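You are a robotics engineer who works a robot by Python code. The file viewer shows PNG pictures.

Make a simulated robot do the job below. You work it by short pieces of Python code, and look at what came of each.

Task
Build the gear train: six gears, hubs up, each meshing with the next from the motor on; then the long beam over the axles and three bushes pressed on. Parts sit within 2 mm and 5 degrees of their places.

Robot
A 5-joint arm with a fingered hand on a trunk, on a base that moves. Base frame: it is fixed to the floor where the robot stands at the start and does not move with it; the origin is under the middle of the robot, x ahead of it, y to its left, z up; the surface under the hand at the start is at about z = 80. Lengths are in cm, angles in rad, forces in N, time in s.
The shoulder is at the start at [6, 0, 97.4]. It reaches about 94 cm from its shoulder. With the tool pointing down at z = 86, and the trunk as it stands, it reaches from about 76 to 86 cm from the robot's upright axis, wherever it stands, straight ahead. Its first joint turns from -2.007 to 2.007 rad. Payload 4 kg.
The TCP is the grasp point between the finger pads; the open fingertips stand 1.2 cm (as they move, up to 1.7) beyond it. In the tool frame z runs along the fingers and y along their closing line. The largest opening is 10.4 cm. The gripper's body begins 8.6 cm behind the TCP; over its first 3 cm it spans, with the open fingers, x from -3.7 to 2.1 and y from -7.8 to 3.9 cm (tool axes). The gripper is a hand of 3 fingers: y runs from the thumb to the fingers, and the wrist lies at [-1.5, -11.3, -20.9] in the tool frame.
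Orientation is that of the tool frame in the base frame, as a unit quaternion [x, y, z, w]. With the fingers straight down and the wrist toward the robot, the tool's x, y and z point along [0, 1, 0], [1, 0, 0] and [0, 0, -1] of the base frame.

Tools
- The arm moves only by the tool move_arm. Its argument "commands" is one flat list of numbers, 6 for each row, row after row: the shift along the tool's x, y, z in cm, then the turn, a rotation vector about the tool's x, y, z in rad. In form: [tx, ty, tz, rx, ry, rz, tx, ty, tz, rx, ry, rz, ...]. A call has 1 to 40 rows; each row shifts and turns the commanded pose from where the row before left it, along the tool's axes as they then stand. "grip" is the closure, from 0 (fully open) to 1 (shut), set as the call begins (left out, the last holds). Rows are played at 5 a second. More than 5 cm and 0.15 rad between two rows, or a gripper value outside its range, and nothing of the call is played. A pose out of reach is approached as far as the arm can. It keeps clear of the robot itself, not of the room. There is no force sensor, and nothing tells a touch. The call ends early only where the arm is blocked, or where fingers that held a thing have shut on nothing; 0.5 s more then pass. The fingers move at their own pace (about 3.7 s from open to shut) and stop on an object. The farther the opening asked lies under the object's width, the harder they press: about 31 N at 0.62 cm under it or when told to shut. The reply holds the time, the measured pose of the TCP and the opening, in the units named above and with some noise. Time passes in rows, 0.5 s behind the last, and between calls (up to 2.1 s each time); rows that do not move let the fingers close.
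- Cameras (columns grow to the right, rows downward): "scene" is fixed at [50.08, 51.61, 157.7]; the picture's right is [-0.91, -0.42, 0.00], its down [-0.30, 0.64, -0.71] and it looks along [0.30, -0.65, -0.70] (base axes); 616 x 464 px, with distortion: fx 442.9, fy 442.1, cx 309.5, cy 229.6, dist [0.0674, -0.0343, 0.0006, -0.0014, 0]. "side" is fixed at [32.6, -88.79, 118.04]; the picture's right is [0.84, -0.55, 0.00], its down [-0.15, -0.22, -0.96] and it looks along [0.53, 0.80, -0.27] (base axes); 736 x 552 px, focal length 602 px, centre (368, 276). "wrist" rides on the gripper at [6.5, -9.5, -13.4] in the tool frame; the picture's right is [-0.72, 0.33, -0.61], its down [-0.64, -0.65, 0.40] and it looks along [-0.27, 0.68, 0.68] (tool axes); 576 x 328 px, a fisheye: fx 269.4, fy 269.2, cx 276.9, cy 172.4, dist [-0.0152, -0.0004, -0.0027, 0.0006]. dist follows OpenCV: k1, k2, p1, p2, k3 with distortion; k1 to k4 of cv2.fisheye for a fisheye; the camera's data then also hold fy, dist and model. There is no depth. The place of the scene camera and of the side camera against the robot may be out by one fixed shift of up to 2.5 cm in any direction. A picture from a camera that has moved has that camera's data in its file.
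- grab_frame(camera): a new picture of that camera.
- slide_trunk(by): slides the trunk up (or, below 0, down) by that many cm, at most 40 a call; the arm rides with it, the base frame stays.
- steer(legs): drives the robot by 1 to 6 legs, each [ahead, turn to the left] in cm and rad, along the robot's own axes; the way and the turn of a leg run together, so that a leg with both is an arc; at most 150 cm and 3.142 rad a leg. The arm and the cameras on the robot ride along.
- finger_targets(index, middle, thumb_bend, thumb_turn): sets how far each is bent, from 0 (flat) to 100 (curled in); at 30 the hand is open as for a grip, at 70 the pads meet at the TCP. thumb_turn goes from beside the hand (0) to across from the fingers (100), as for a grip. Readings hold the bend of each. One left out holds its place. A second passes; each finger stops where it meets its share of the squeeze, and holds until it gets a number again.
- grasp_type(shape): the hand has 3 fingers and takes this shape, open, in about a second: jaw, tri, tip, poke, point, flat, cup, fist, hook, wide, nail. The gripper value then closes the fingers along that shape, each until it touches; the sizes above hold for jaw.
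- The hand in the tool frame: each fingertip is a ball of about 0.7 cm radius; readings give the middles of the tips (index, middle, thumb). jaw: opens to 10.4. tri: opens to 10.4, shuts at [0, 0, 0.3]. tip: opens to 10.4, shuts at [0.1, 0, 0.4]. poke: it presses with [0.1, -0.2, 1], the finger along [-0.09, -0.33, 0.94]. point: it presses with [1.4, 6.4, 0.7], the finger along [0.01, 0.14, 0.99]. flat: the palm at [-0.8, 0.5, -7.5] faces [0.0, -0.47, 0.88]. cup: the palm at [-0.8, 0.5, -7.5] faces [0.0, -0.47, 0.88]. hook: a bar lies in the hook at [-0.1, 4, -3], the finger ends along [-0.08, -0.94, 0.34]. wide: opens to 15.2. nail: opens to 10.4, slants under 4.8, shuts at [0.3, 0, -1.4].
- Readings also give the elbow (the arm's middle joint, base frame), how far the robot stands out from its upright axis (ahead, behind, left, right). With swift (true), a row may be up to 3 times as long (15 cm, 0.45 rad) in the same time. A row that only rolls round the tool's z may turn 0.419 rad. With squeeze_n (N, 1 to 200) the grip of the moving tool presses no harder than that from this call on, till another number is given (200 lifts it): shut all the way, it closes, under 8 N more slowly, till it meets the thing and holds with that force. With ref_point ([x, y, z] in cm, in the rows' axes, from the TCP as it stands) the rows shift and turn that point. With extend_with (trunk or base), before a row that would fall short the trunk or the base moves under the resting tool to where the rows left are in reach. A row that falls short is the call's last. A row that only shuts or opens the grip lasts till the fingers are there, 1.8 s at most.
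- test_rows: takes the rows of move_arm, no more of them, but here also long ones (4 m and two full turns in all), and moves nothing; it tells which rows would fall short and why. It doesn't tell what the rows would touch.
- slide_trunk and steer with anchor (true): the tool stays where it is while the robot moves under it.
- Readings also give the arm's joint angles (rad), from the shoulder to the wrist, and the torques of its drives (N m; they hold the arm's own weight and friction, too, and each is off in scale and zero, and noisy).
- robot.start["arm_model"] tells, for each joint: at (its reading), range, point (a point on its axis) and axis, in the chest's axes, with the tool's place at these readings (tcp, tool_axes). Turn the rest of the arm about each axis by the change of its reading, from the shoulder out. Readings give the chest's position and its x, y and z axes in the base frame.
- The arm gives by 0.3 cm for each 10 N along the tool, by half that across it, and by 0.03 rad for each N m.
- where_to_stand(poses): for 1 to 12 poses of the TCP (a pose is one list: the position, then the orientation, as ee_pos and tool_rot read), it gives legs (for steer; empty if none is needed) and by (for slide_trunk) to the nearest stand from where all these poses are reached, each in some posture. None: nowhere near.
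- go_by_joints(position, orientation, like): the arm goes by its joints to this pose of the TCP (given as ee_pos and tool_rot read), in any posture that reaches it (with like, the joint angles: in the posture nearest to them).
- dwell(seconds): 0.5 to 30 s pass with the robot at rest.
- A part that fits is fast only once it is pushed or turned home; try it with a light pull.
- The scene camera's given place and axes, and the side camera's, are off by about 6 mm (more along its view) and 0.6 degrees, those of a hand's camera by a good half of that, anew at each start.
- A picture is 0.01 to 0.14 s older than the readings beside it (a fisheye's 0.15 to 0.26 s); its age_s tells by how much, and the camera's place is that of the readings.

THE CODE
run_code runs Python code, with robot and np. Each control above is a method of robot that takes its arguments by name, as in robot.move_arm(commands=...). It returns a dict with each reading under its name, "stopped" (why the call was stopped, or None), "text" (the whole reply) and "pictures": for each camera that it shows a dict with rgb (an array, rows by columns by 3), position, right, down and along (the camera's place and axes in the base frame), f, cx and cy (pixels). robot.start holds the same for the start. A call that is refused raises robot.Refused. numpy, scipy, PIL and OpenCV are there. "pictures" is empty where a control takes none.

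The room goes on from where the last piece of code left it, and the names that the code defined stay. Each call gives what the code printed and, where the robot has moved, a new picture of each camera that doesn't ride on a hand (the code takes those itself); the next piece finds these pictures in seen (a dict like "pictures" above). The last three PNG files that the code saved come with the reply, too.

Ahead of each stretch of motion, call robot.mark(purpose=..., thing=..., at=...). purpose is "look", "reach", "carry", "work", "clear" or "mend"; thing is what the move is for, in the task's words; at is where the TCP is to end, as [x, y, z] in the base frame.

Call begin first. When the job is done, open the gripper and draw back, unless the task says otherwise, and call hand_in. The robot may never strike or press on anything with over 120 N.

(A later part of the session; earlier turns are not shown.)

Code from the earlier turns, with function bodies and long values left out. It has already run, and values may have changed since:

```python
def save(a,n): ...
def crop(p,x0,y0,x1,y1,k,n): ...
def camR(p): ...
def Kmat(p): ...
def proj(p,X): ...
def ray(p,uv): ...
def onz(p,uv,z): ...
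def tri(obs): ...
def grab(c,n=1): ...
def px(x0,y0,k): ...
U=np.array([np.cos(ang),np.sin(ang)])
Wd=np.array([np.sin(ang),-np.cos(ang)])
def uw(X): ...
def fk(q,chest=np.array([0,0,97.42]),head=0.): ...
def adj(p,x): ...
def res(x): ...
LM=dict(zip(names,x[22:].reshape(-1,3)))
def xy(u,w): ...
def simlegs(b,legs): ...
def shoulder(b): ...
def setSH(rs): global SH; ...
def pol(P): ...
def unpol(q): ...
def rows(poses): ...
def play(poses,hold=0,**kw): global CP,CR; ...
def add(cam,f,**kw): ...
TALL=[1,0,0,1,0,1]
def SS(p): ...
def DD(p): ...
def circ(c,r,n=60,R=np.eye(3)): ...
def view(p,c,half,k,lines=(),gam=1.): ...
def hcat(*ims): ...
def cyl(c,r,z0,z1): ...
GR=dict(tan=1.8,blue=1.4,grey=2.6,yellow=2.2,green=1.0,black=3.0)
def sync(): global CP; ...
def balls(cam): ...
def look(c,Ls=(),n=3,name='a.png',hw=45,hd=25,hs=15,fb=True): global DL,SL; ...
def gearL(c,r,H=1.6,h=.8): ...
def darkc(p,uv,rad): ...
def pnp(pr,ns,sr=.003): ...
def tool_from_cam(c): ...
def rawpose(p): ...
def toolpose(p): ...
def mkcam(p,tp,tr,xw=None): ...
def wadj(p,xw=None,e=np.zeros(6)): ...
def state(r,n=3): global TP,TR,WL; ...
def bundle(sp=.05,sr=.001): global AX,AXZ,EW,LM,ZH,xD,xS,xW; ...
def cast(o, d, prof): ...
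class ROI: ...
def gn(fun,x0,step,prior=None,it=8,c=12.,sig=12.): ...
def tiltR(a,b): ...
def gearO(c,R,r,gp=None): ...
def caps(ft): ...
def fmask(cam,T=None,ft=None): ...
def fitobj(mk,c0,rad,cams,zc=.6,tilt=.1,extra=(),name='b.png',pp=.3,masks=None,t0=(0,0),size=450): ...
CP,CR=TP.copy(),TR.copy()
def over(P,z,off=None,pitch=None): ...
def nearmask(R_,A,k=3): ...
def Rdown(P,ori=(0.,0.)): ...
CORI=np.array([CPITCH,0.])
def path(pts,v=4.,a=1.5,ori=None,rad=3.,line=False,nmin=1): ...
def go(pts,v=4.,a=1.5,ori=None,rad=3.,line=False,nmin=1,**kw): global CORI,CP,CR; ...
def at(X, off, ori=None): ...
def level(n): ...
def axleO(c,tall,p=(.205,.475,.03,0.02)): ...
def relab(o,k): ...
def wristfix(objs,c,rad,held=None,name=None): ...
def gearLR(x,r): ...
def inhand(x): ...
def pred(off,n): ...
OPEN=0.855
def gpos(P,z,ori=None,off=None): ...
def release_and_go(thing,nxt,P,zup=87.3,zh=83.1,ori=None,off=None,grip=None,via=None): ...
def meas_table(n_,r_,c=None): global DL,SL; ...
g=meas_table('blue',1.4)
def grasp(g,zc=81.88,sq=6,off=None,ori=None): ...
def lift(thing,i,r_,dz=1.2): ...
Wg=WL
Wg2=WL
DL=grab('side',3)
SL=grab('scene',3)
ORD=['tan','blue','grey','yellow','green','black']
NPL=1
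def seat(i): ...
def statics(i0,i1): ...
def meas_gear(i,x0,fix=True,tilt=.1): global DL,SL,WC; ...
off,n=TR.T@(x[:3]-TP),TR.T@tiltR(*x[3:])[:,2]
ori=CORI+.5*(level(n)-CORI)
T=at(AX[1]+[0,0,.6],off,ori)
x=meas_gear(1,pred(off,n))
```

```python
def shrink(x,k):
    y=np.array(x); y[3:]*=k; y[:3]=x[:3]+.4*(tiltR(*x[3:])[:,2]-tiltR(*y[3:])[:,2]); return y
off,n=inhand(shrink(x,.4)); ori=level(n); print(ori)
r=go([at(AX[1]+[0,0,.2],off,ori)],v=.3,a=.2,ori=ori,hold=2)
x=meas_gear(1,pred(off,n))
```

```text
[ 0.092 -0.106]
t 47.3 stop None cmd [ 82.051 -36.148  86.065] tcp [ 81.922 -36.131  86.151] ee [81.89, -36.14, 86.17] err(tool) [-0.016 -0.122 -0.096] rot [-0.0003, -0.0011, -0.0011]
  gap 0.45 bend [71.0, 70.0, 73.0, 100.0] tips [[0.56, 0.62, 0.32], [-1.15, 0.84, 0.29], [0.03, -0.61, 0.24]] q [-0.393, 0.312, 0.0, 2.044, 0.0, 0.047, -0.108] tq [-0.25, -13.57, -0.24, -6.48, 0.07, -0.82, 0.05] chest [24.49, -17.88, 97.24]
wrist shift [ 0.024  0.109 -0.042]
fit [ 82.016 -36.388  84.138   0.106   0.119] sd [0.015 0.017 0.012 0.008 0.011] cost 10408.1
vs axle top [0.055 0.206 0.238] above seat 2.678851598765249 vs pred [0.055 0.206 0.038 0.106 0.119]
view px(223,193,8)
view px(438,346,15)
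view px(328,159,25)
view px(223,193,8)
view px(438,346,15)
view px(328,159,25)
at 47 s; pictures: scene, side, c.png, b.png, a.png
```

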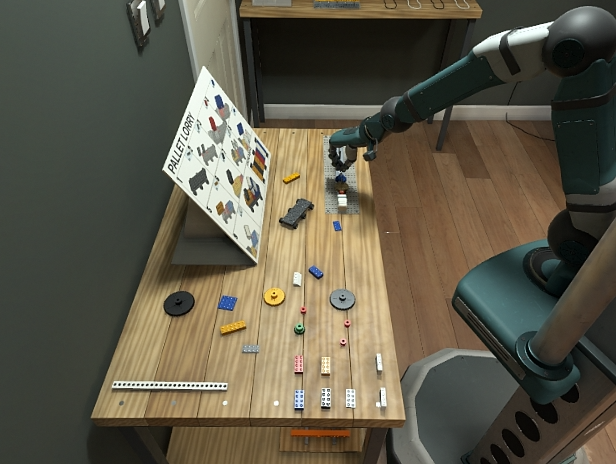

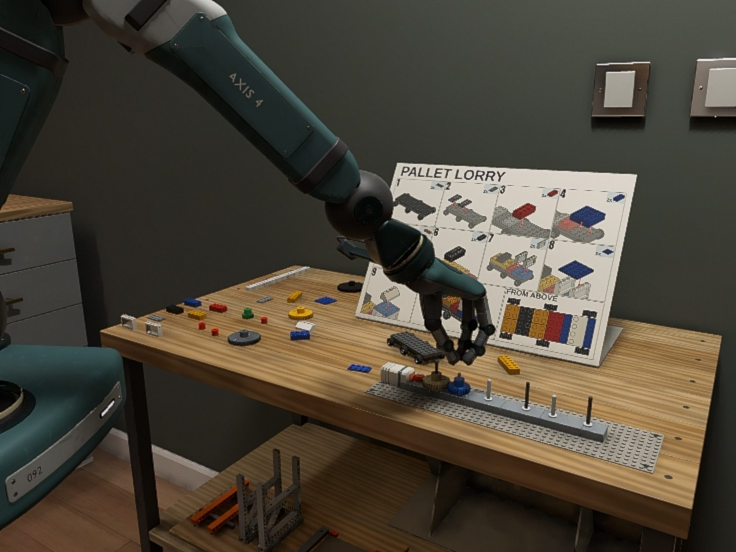

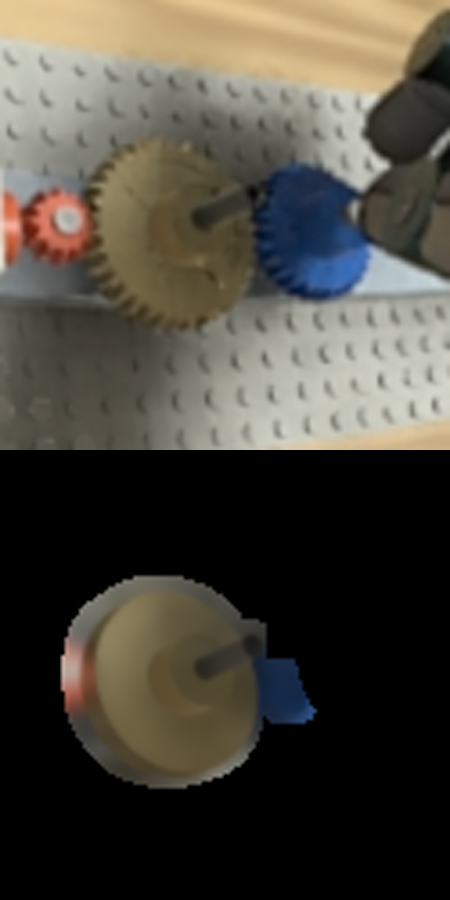

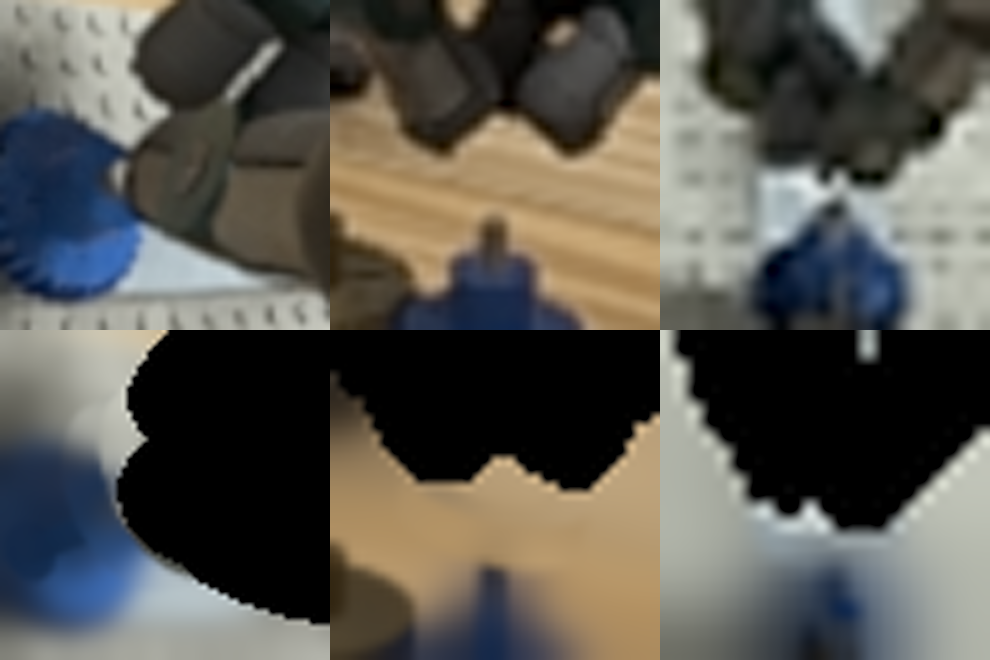

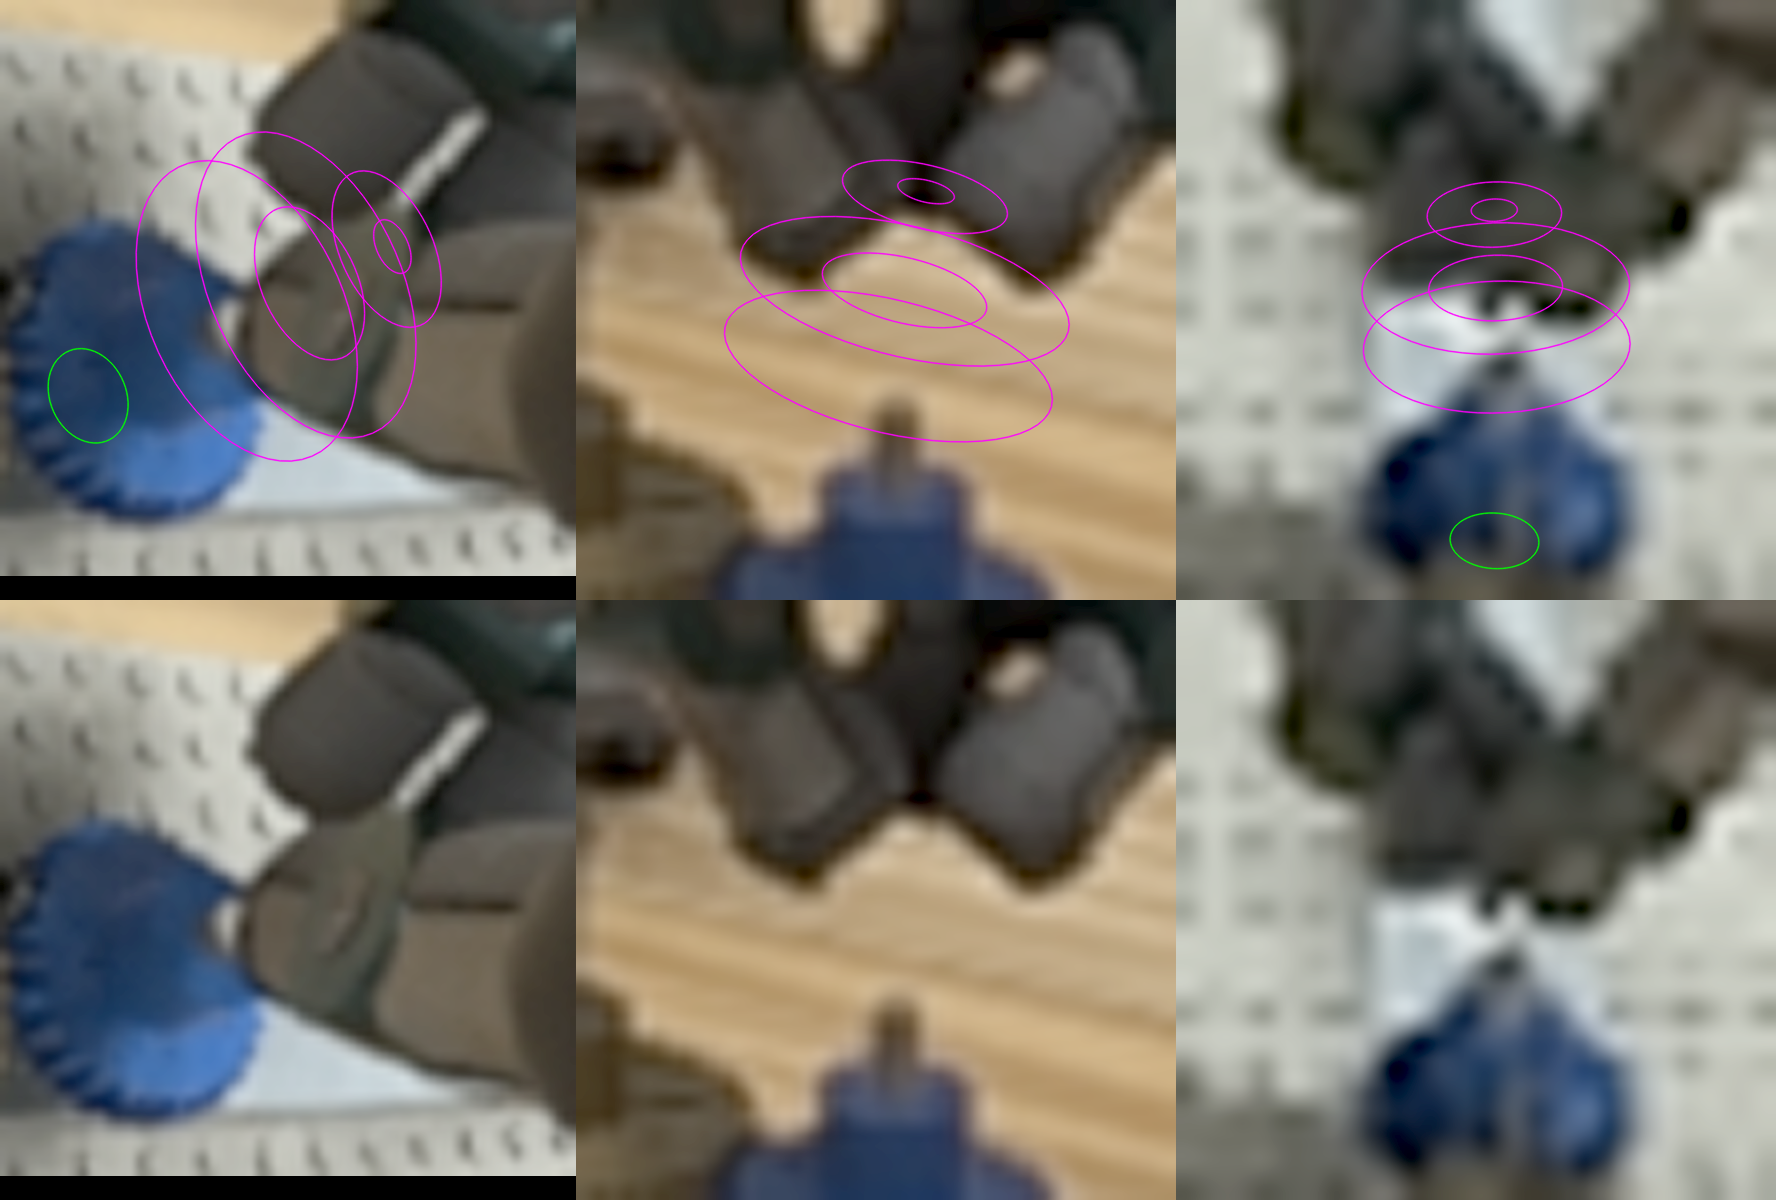

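```python
NPL=2
x=fitobj(lambda c,R:gearO(c,R,1.4),seat(1),1.7,[WC,DD(DL)],extra=[relab(o,5) for o in statics(0,1)[:-1]],size=330); print(x[:3]-seat(1))
L=gearLR(np.r_[seat(0),0,0],1.8)+gearLR(np.r_[seat(1),0,0],1.4)
save(np.vstack([view(DD(DL),seat(1)+[0,0,1],(60,22),12,l,.7) for l in (L,())]),'c.png')
```

```text
fit [ 82.078 -36.71   81.553  -0.016  -0.145] sd [0.004 0.005 0.004 0.005 0.005] cost 7233.0
[ 0.117 -0.117  0.094]
view px(399,361,12)
view px(399,361,12)
at 47 s; pictures: b.png, c.png
```

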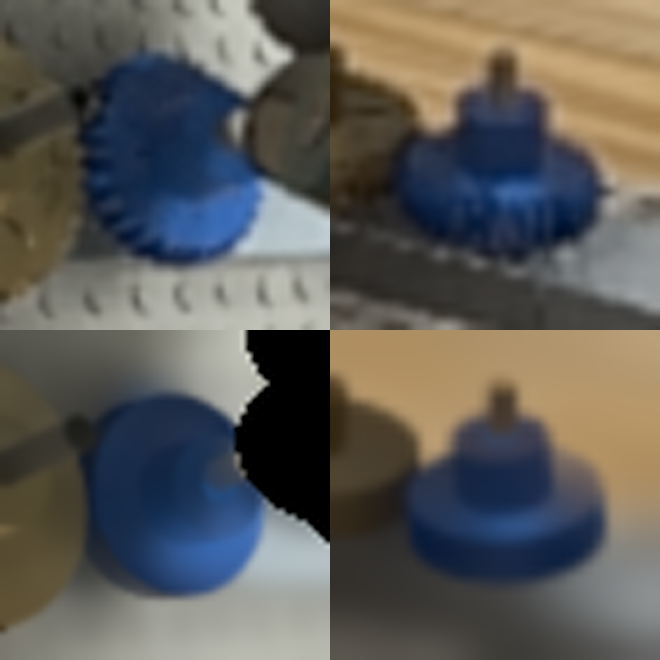

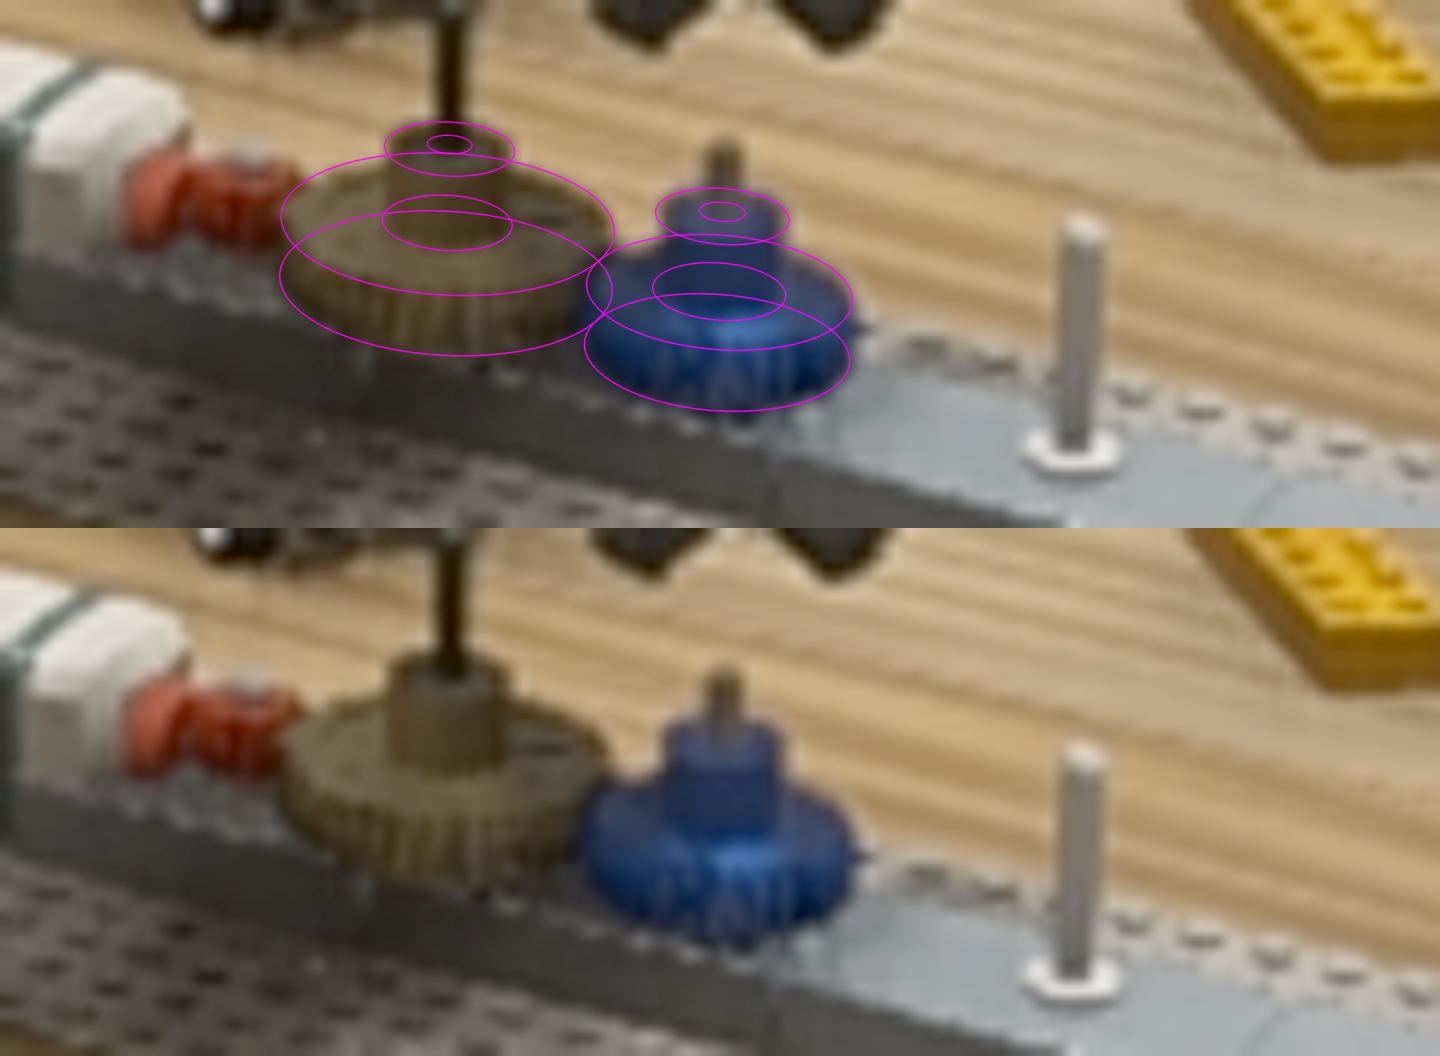

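```python
Wb,Db,Sb=WC,DD(DL),SS(SL)
GORI=np.array([.035,-.03]); HUB=np.array([-0.25,-0.03,0.4])
T=gpos(LM['grey'],83.1); d=T-CP; d[2]=0; d/=np.linalg.norm(d)
robot.mark(purpose='reach',thing='third gear (grey)',at=gpos(LM['grey'],82.0).tolist())
r=go([CP+d*1.2+[0,0,2.2],T-d*.7+[0,0,3.],T],v=3.5,a=1.2,rad=2.5,ori=GORI,hold=2,line=True,grip=OPEN)
g=meas_table('grey',2.6)
```

```text
t 50.8 stop None cmd [67.253 -1.08  83.1  ] tcp [67.205 -1.056 83.19 ] ee [67.22, -1.08, 83.2] err(tool) [ 0.042 -0.028 -0.092] rot [-0.0061, -0.0002, 0.0007]
  gap 1.59 bend [64.0, 64.0, 64.0, 100.0] tips [[0.59, 1.44, 0.47], [-1.06, 1.5, 0.47], [-0.01, -1.51, 0.21]] q [-1.145, 0.119, 0.0, 2.414, 0.0, -0.077, -0.03] tq [0.33, -9.13, -0.04, -5.04, 0.05, -0.81, -0.01] chest [24.49, -17.87, 97.24]
fit [67.364 -1.323 80.023 -0.006  0.008] sd [0.003 0.002 0.002 0.001 0.001] cost 5253.6
moved by [ 0.005 -0.008  0.003] hub in tool [-0.303 -0.     0.406]
view px(202,182,5)
view px(219,309,12)
view px(327,282,20)
at 51 s; pictures: scene, side, b.png, a.png
```

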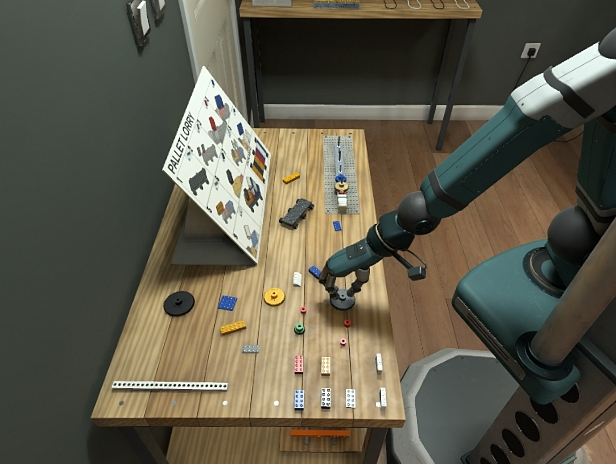

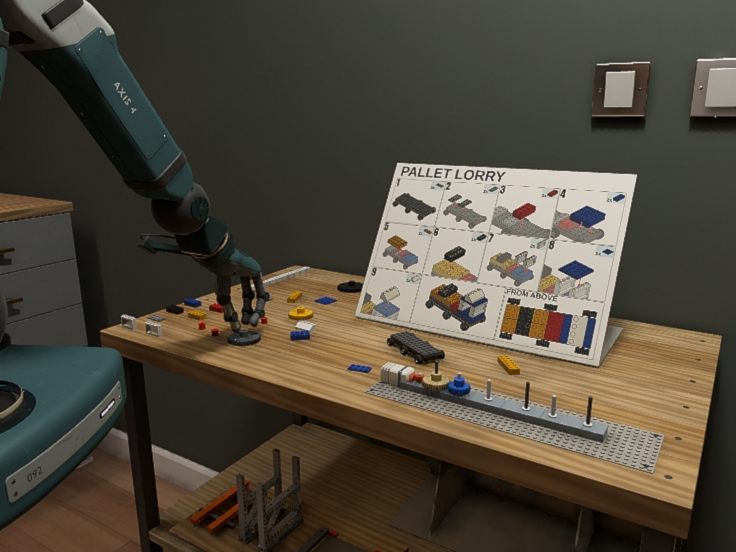

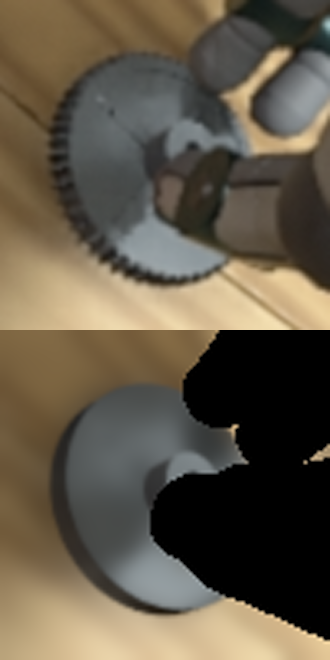

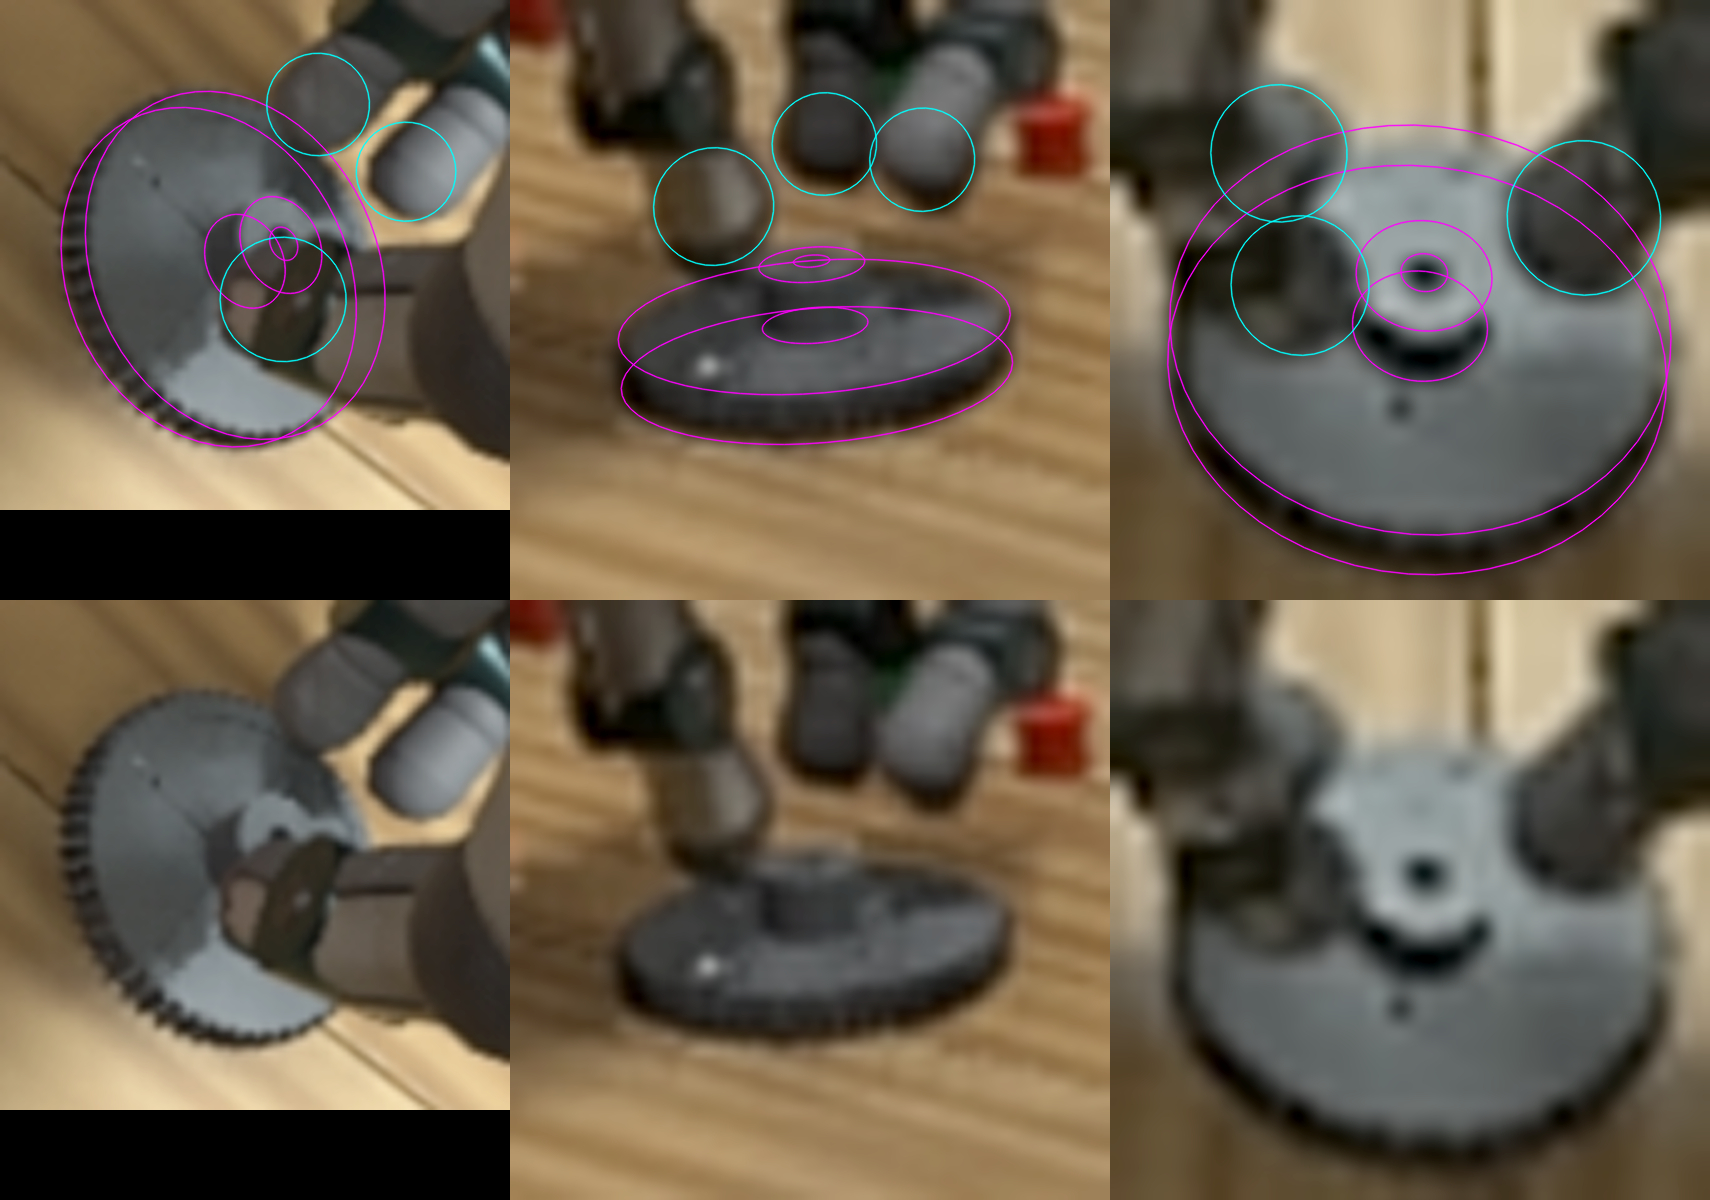

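```python
grasp(g,zc=81.72,sq=5); Wg=WL
look(g+[0,0,1.],gearLR(np.r_[g,0,0],2.6),n=2,hw=50)
```

```text
t 52.3 stop None cmd [67.306 -1.111 81.72 ] tcp [67.192 -1.077 82.09 ] ee [67.17, -1.09, 82.12] err(tool) [ 0.076 -0.071 -0.374] rot [-0.0045, 0.0, 0.0002]
  gap 1.55 bend [64.0, 64.0, 64.0, 100.0] tips [[0.59, 1.44, 0.47], [-1.06, 1.5, 0.47], [-0.01, -1.51, 0.21]] q [-1.143, 0.154, 0.0, 2.417, 0.0, -0.113, -0.03] tq [-0.3, -7.11, -0.18, -3.26, 0.07, -0.07, 0.0] chest [24.45, -17.89, 97.25]
t 53.6 stop None cmd [67.306 -1.111 81.72 ] tcp [67.205 -1.065 82.11 ] ee [67.18, -1.08, 82.13] err(tool) [ 0.081 -0.054 -0.393] rot [-0.0053, 0.0001, 0.0002]
  gap 0.48 bend [67.0, 68.0, 68.0, 100.0] tips [[0.55, 1.01, 0.52], [-1.09, 0.93, 0.36], [0.01, -1.17, 0.25]] q [-1.143, 0.152, 0.0, 2.417, 0.0, -0.113, -0.03] tq [-0.17, -7.09, -0.26, -3.29, 0.05, -0.14, -0.05] chest [24.45, -17.89, 97.24]
view px(212,179,6)
view px(219,309,12)
view px(327,282,20)
at 54 s; pictures: scene, side, a.png
```

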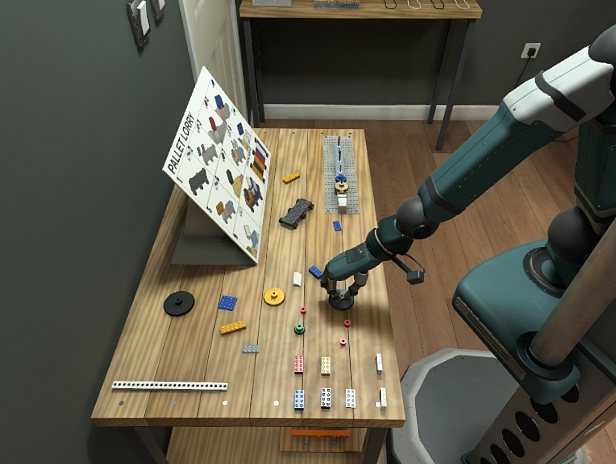

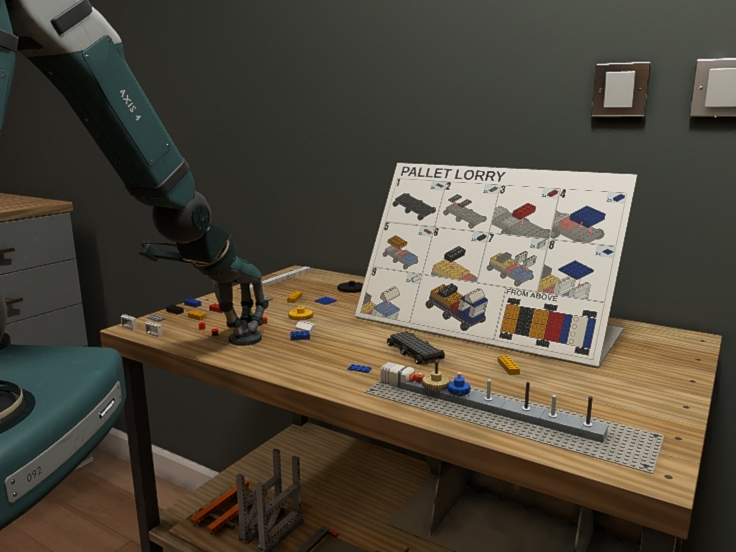

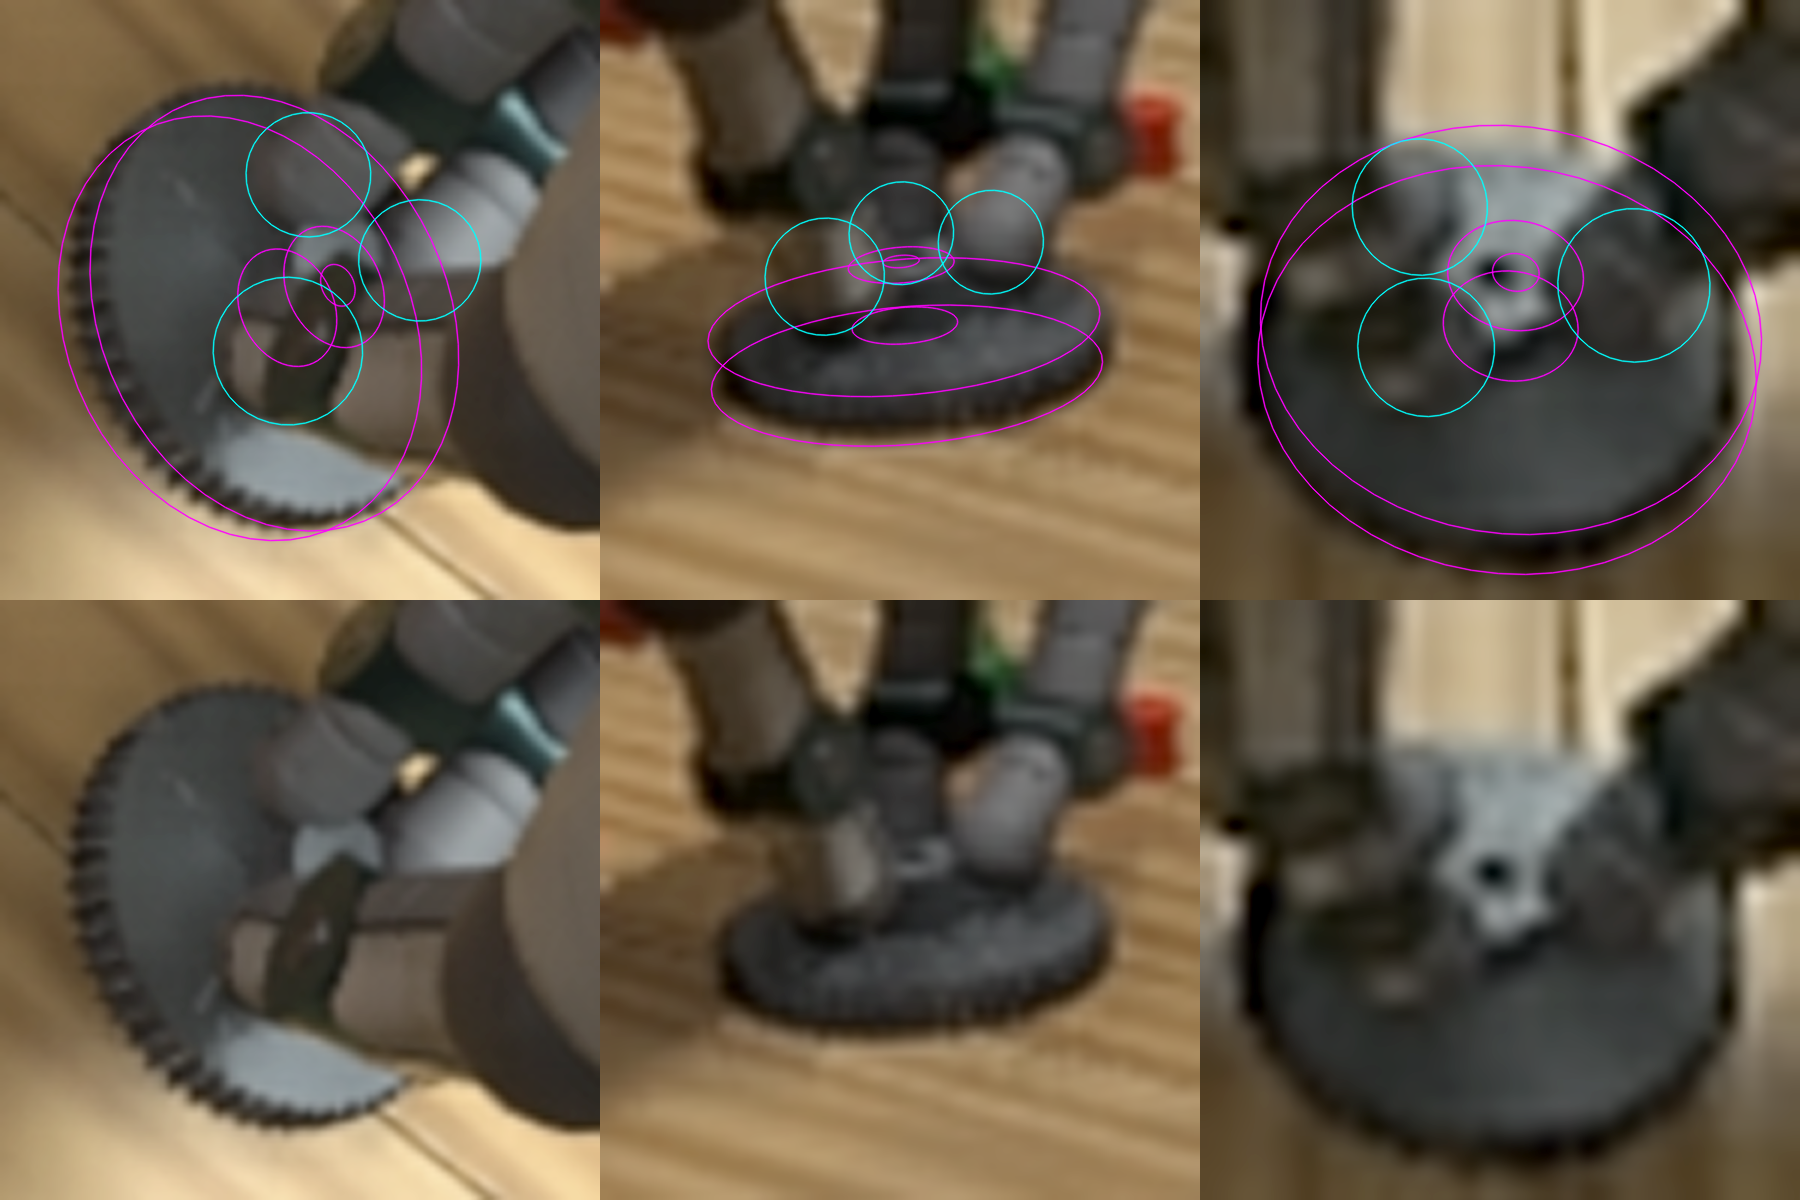

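```python
RORI=np.array([.045,-.03]); RIM=np.array([-.28,0.03,.4])
def gopen(r_): return float(1-(2*r_+.65)/10.4)
g=g+CR[:,1]*.2; g[2]=80.02
robot.mark(purpose='reach',thing='third gear (grey)',at=gpos(g,81.3,RORI,RIM).tolist())
r=go([gpos(g,82.35,RORI,RIM)],v=.4,a=.5,ori=RORI,grip=gopen(2.6),squeeze_n=20,hold=8)
r=go([gpos(g,81.15,RORI,RIM)],v=.4,a=.3,hold=1)
g=meas_table('grey',2.6,g)
```

```text
t 55.9 stop None cmd [67.364 -0.998 82.35 ] tcp [67.337 -1.079 82.559] ee [67.35, -1.08, 82.61] err(tool) [-0.063 -0.052 -0.211] rot [-0.0028, 0.0001, 0.0019]
  gap 5.66 bend [47.0, 48.0, 49.0, 100.0] tips [[0.64, 3.66, 0.48], [-1.14, 3.59, 0.38], [-0.11, -3.73, 0.29]] q [-1.143, 0.14, 0.0, 2.421, 0.0, -0.112, -0.03] tq [-0.18, -9.56, -0.09, -5.26, 0.06, -0.75, 0.03] chest [24.49, -17.87, 97.24]
t 57.5 stop None cmd [67.364 -0.998 81.15 ] tcp [67.205 -1.166 81.362] ee [67.18, -1.2, 81.37] err(tool) [-0.078 -0.209 -0.22 ] rot [-0.0012, -0.0004, 0.0016]
  gap 5.76 bend [47.0, 48.0, 48.0, 100.0] tips [[0.64, 3.66, 0.48], [-1.14, 3.59, 0.38], [-0.06, -3.72, 0.33]] q [-1.143, 0.171, 0.0, 2.426, 0.0, -0.148, -0.03] tq [-0.5, -8.9, -0.03, -4.51, 0.06, -0.53, 0.01] chest [24.48, -17.88, 97.24]
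fit [67.556 -1.37  80.019  0.     0.006] sd [0.003 0.002 0.002 0.001 0.001] cost 6921.7
moved by [ 0.015 -0.14  -0.001] hub in tool [-0.336  0.197  0.416]
view px(219,173,5)
view px(220,309,12)
view px(326,282,20)
at 58 s; pictures: scene, side, b.png, a.png
```

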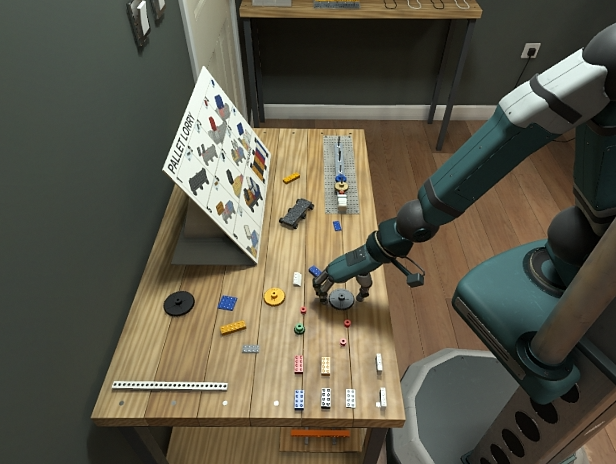

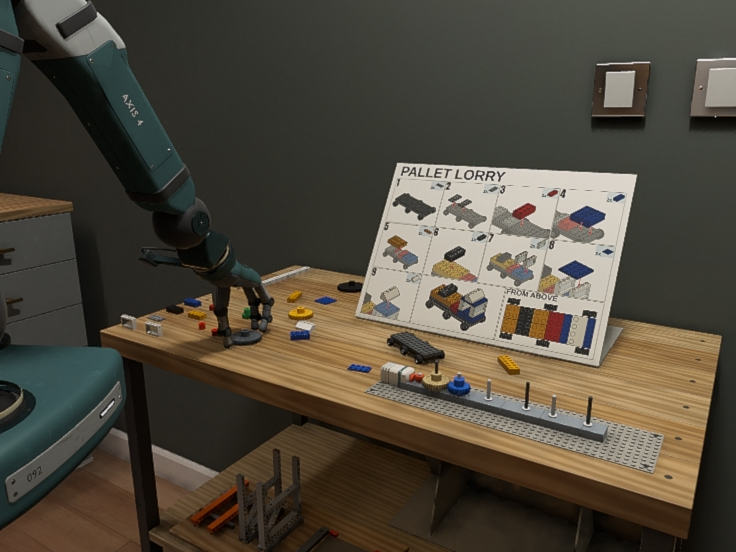

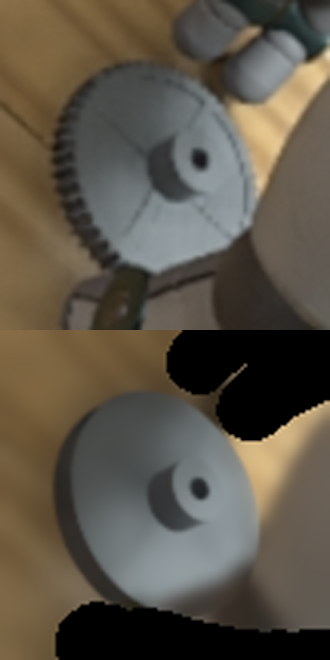

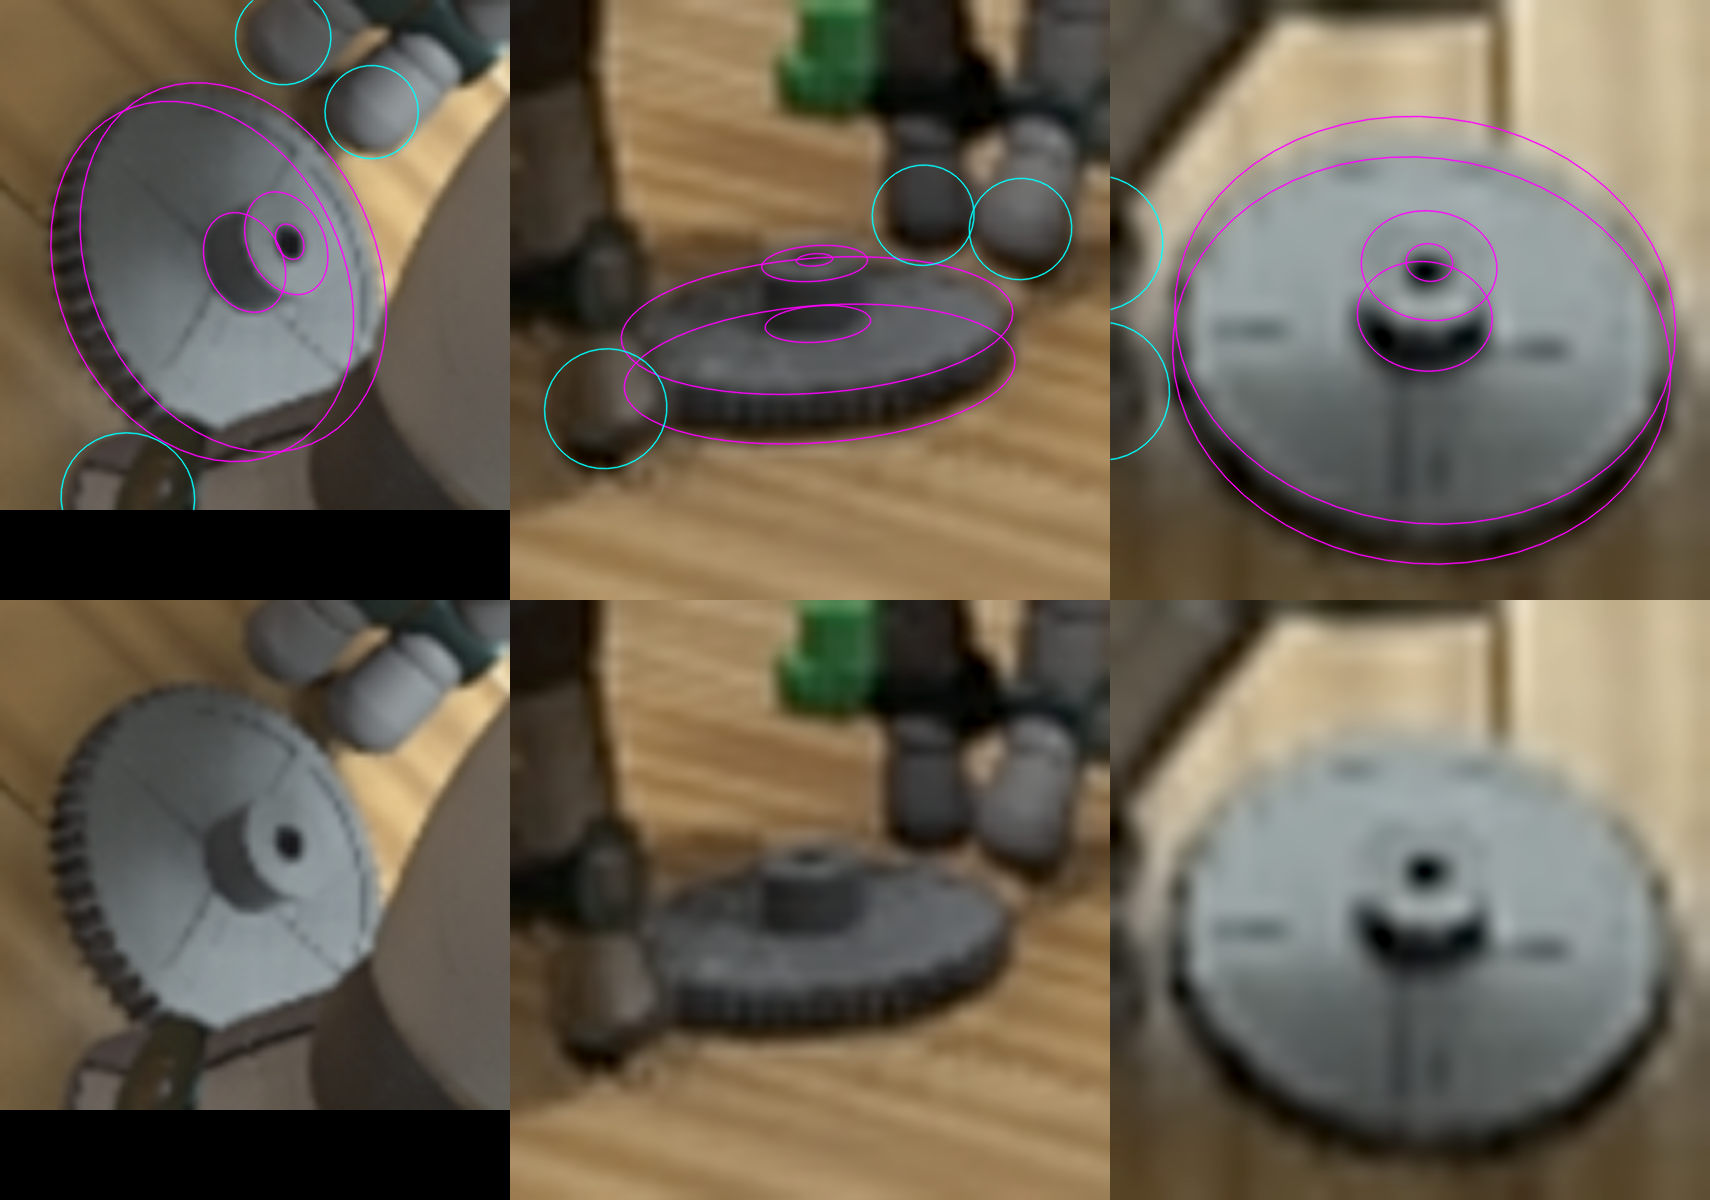

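```python
RORI=np.array([.015,-.03])
T=gpos(g,80.98,RORI,RIM); T[:2]+=.5*(CP-TP)[:2]
r=go([T],ori=RORI,nmin=2)
r=play([],hold=3,grip=1.0,squeeze_n=5); Wg=WL
look(g+[0,0,1.],gearLR(np.r_[g,0,0],2.6),n=2,hw=60,hd=30,hs=28)
```

```text
t 58.4 stop None cmd [67.47  -1.048 80.98 ] tcp [67.341 -1.119 81.193] ee [67.33, -1.11, 81.2] err(tool) [-0.006 -0.145 -0.215] rot [0.0056, -0.0007, -0.0002]
  gap 5.83 bend [47.0, 48.0, 48.0, 99.0] tips [[0.64, 3.66, 0.48], [-1.14, 3.59, 0.38], [-0.06, -3.72, 0.33]] q [-1.141, 0.182, 0.0, 2.398, 0.0, -0.093, -0.031] tq [-0.71, -8.86, -0.23, -3.85, 0.04, -0.26, 0.04] chest [24.48, -17.88, 97.24]
t 59.7 stop None cmd [67.47  -1.048 80.98 ] tcp [67.326 -1.093 81.251] ee [67.3, -1.09, 81.24] err(tool) [ 0.022 -0.145 -0.274] rot [0.003, -0.0004, -0.0005]
  gap 4.58 bend [53.0, 54.0, 51.0, 100.0] tips [[0.53, 2.99, 0.39], [-1.09, 2.78, 0.39], [-0.03, -3.45, 0.43]] q [-1.141, 0.18, 0.0, 2.4, 0.0, -0.096, -0.031] tq [0.05, -8.57, -0.22, -4.2, 0.04, -0.51, -0.04] chest [24.46, -17.88, 97.24]
view px(210,165,5)
view px(215,304,10)
view px(313,269,10)
at 60 s; pictures: scene, side, a.png
```

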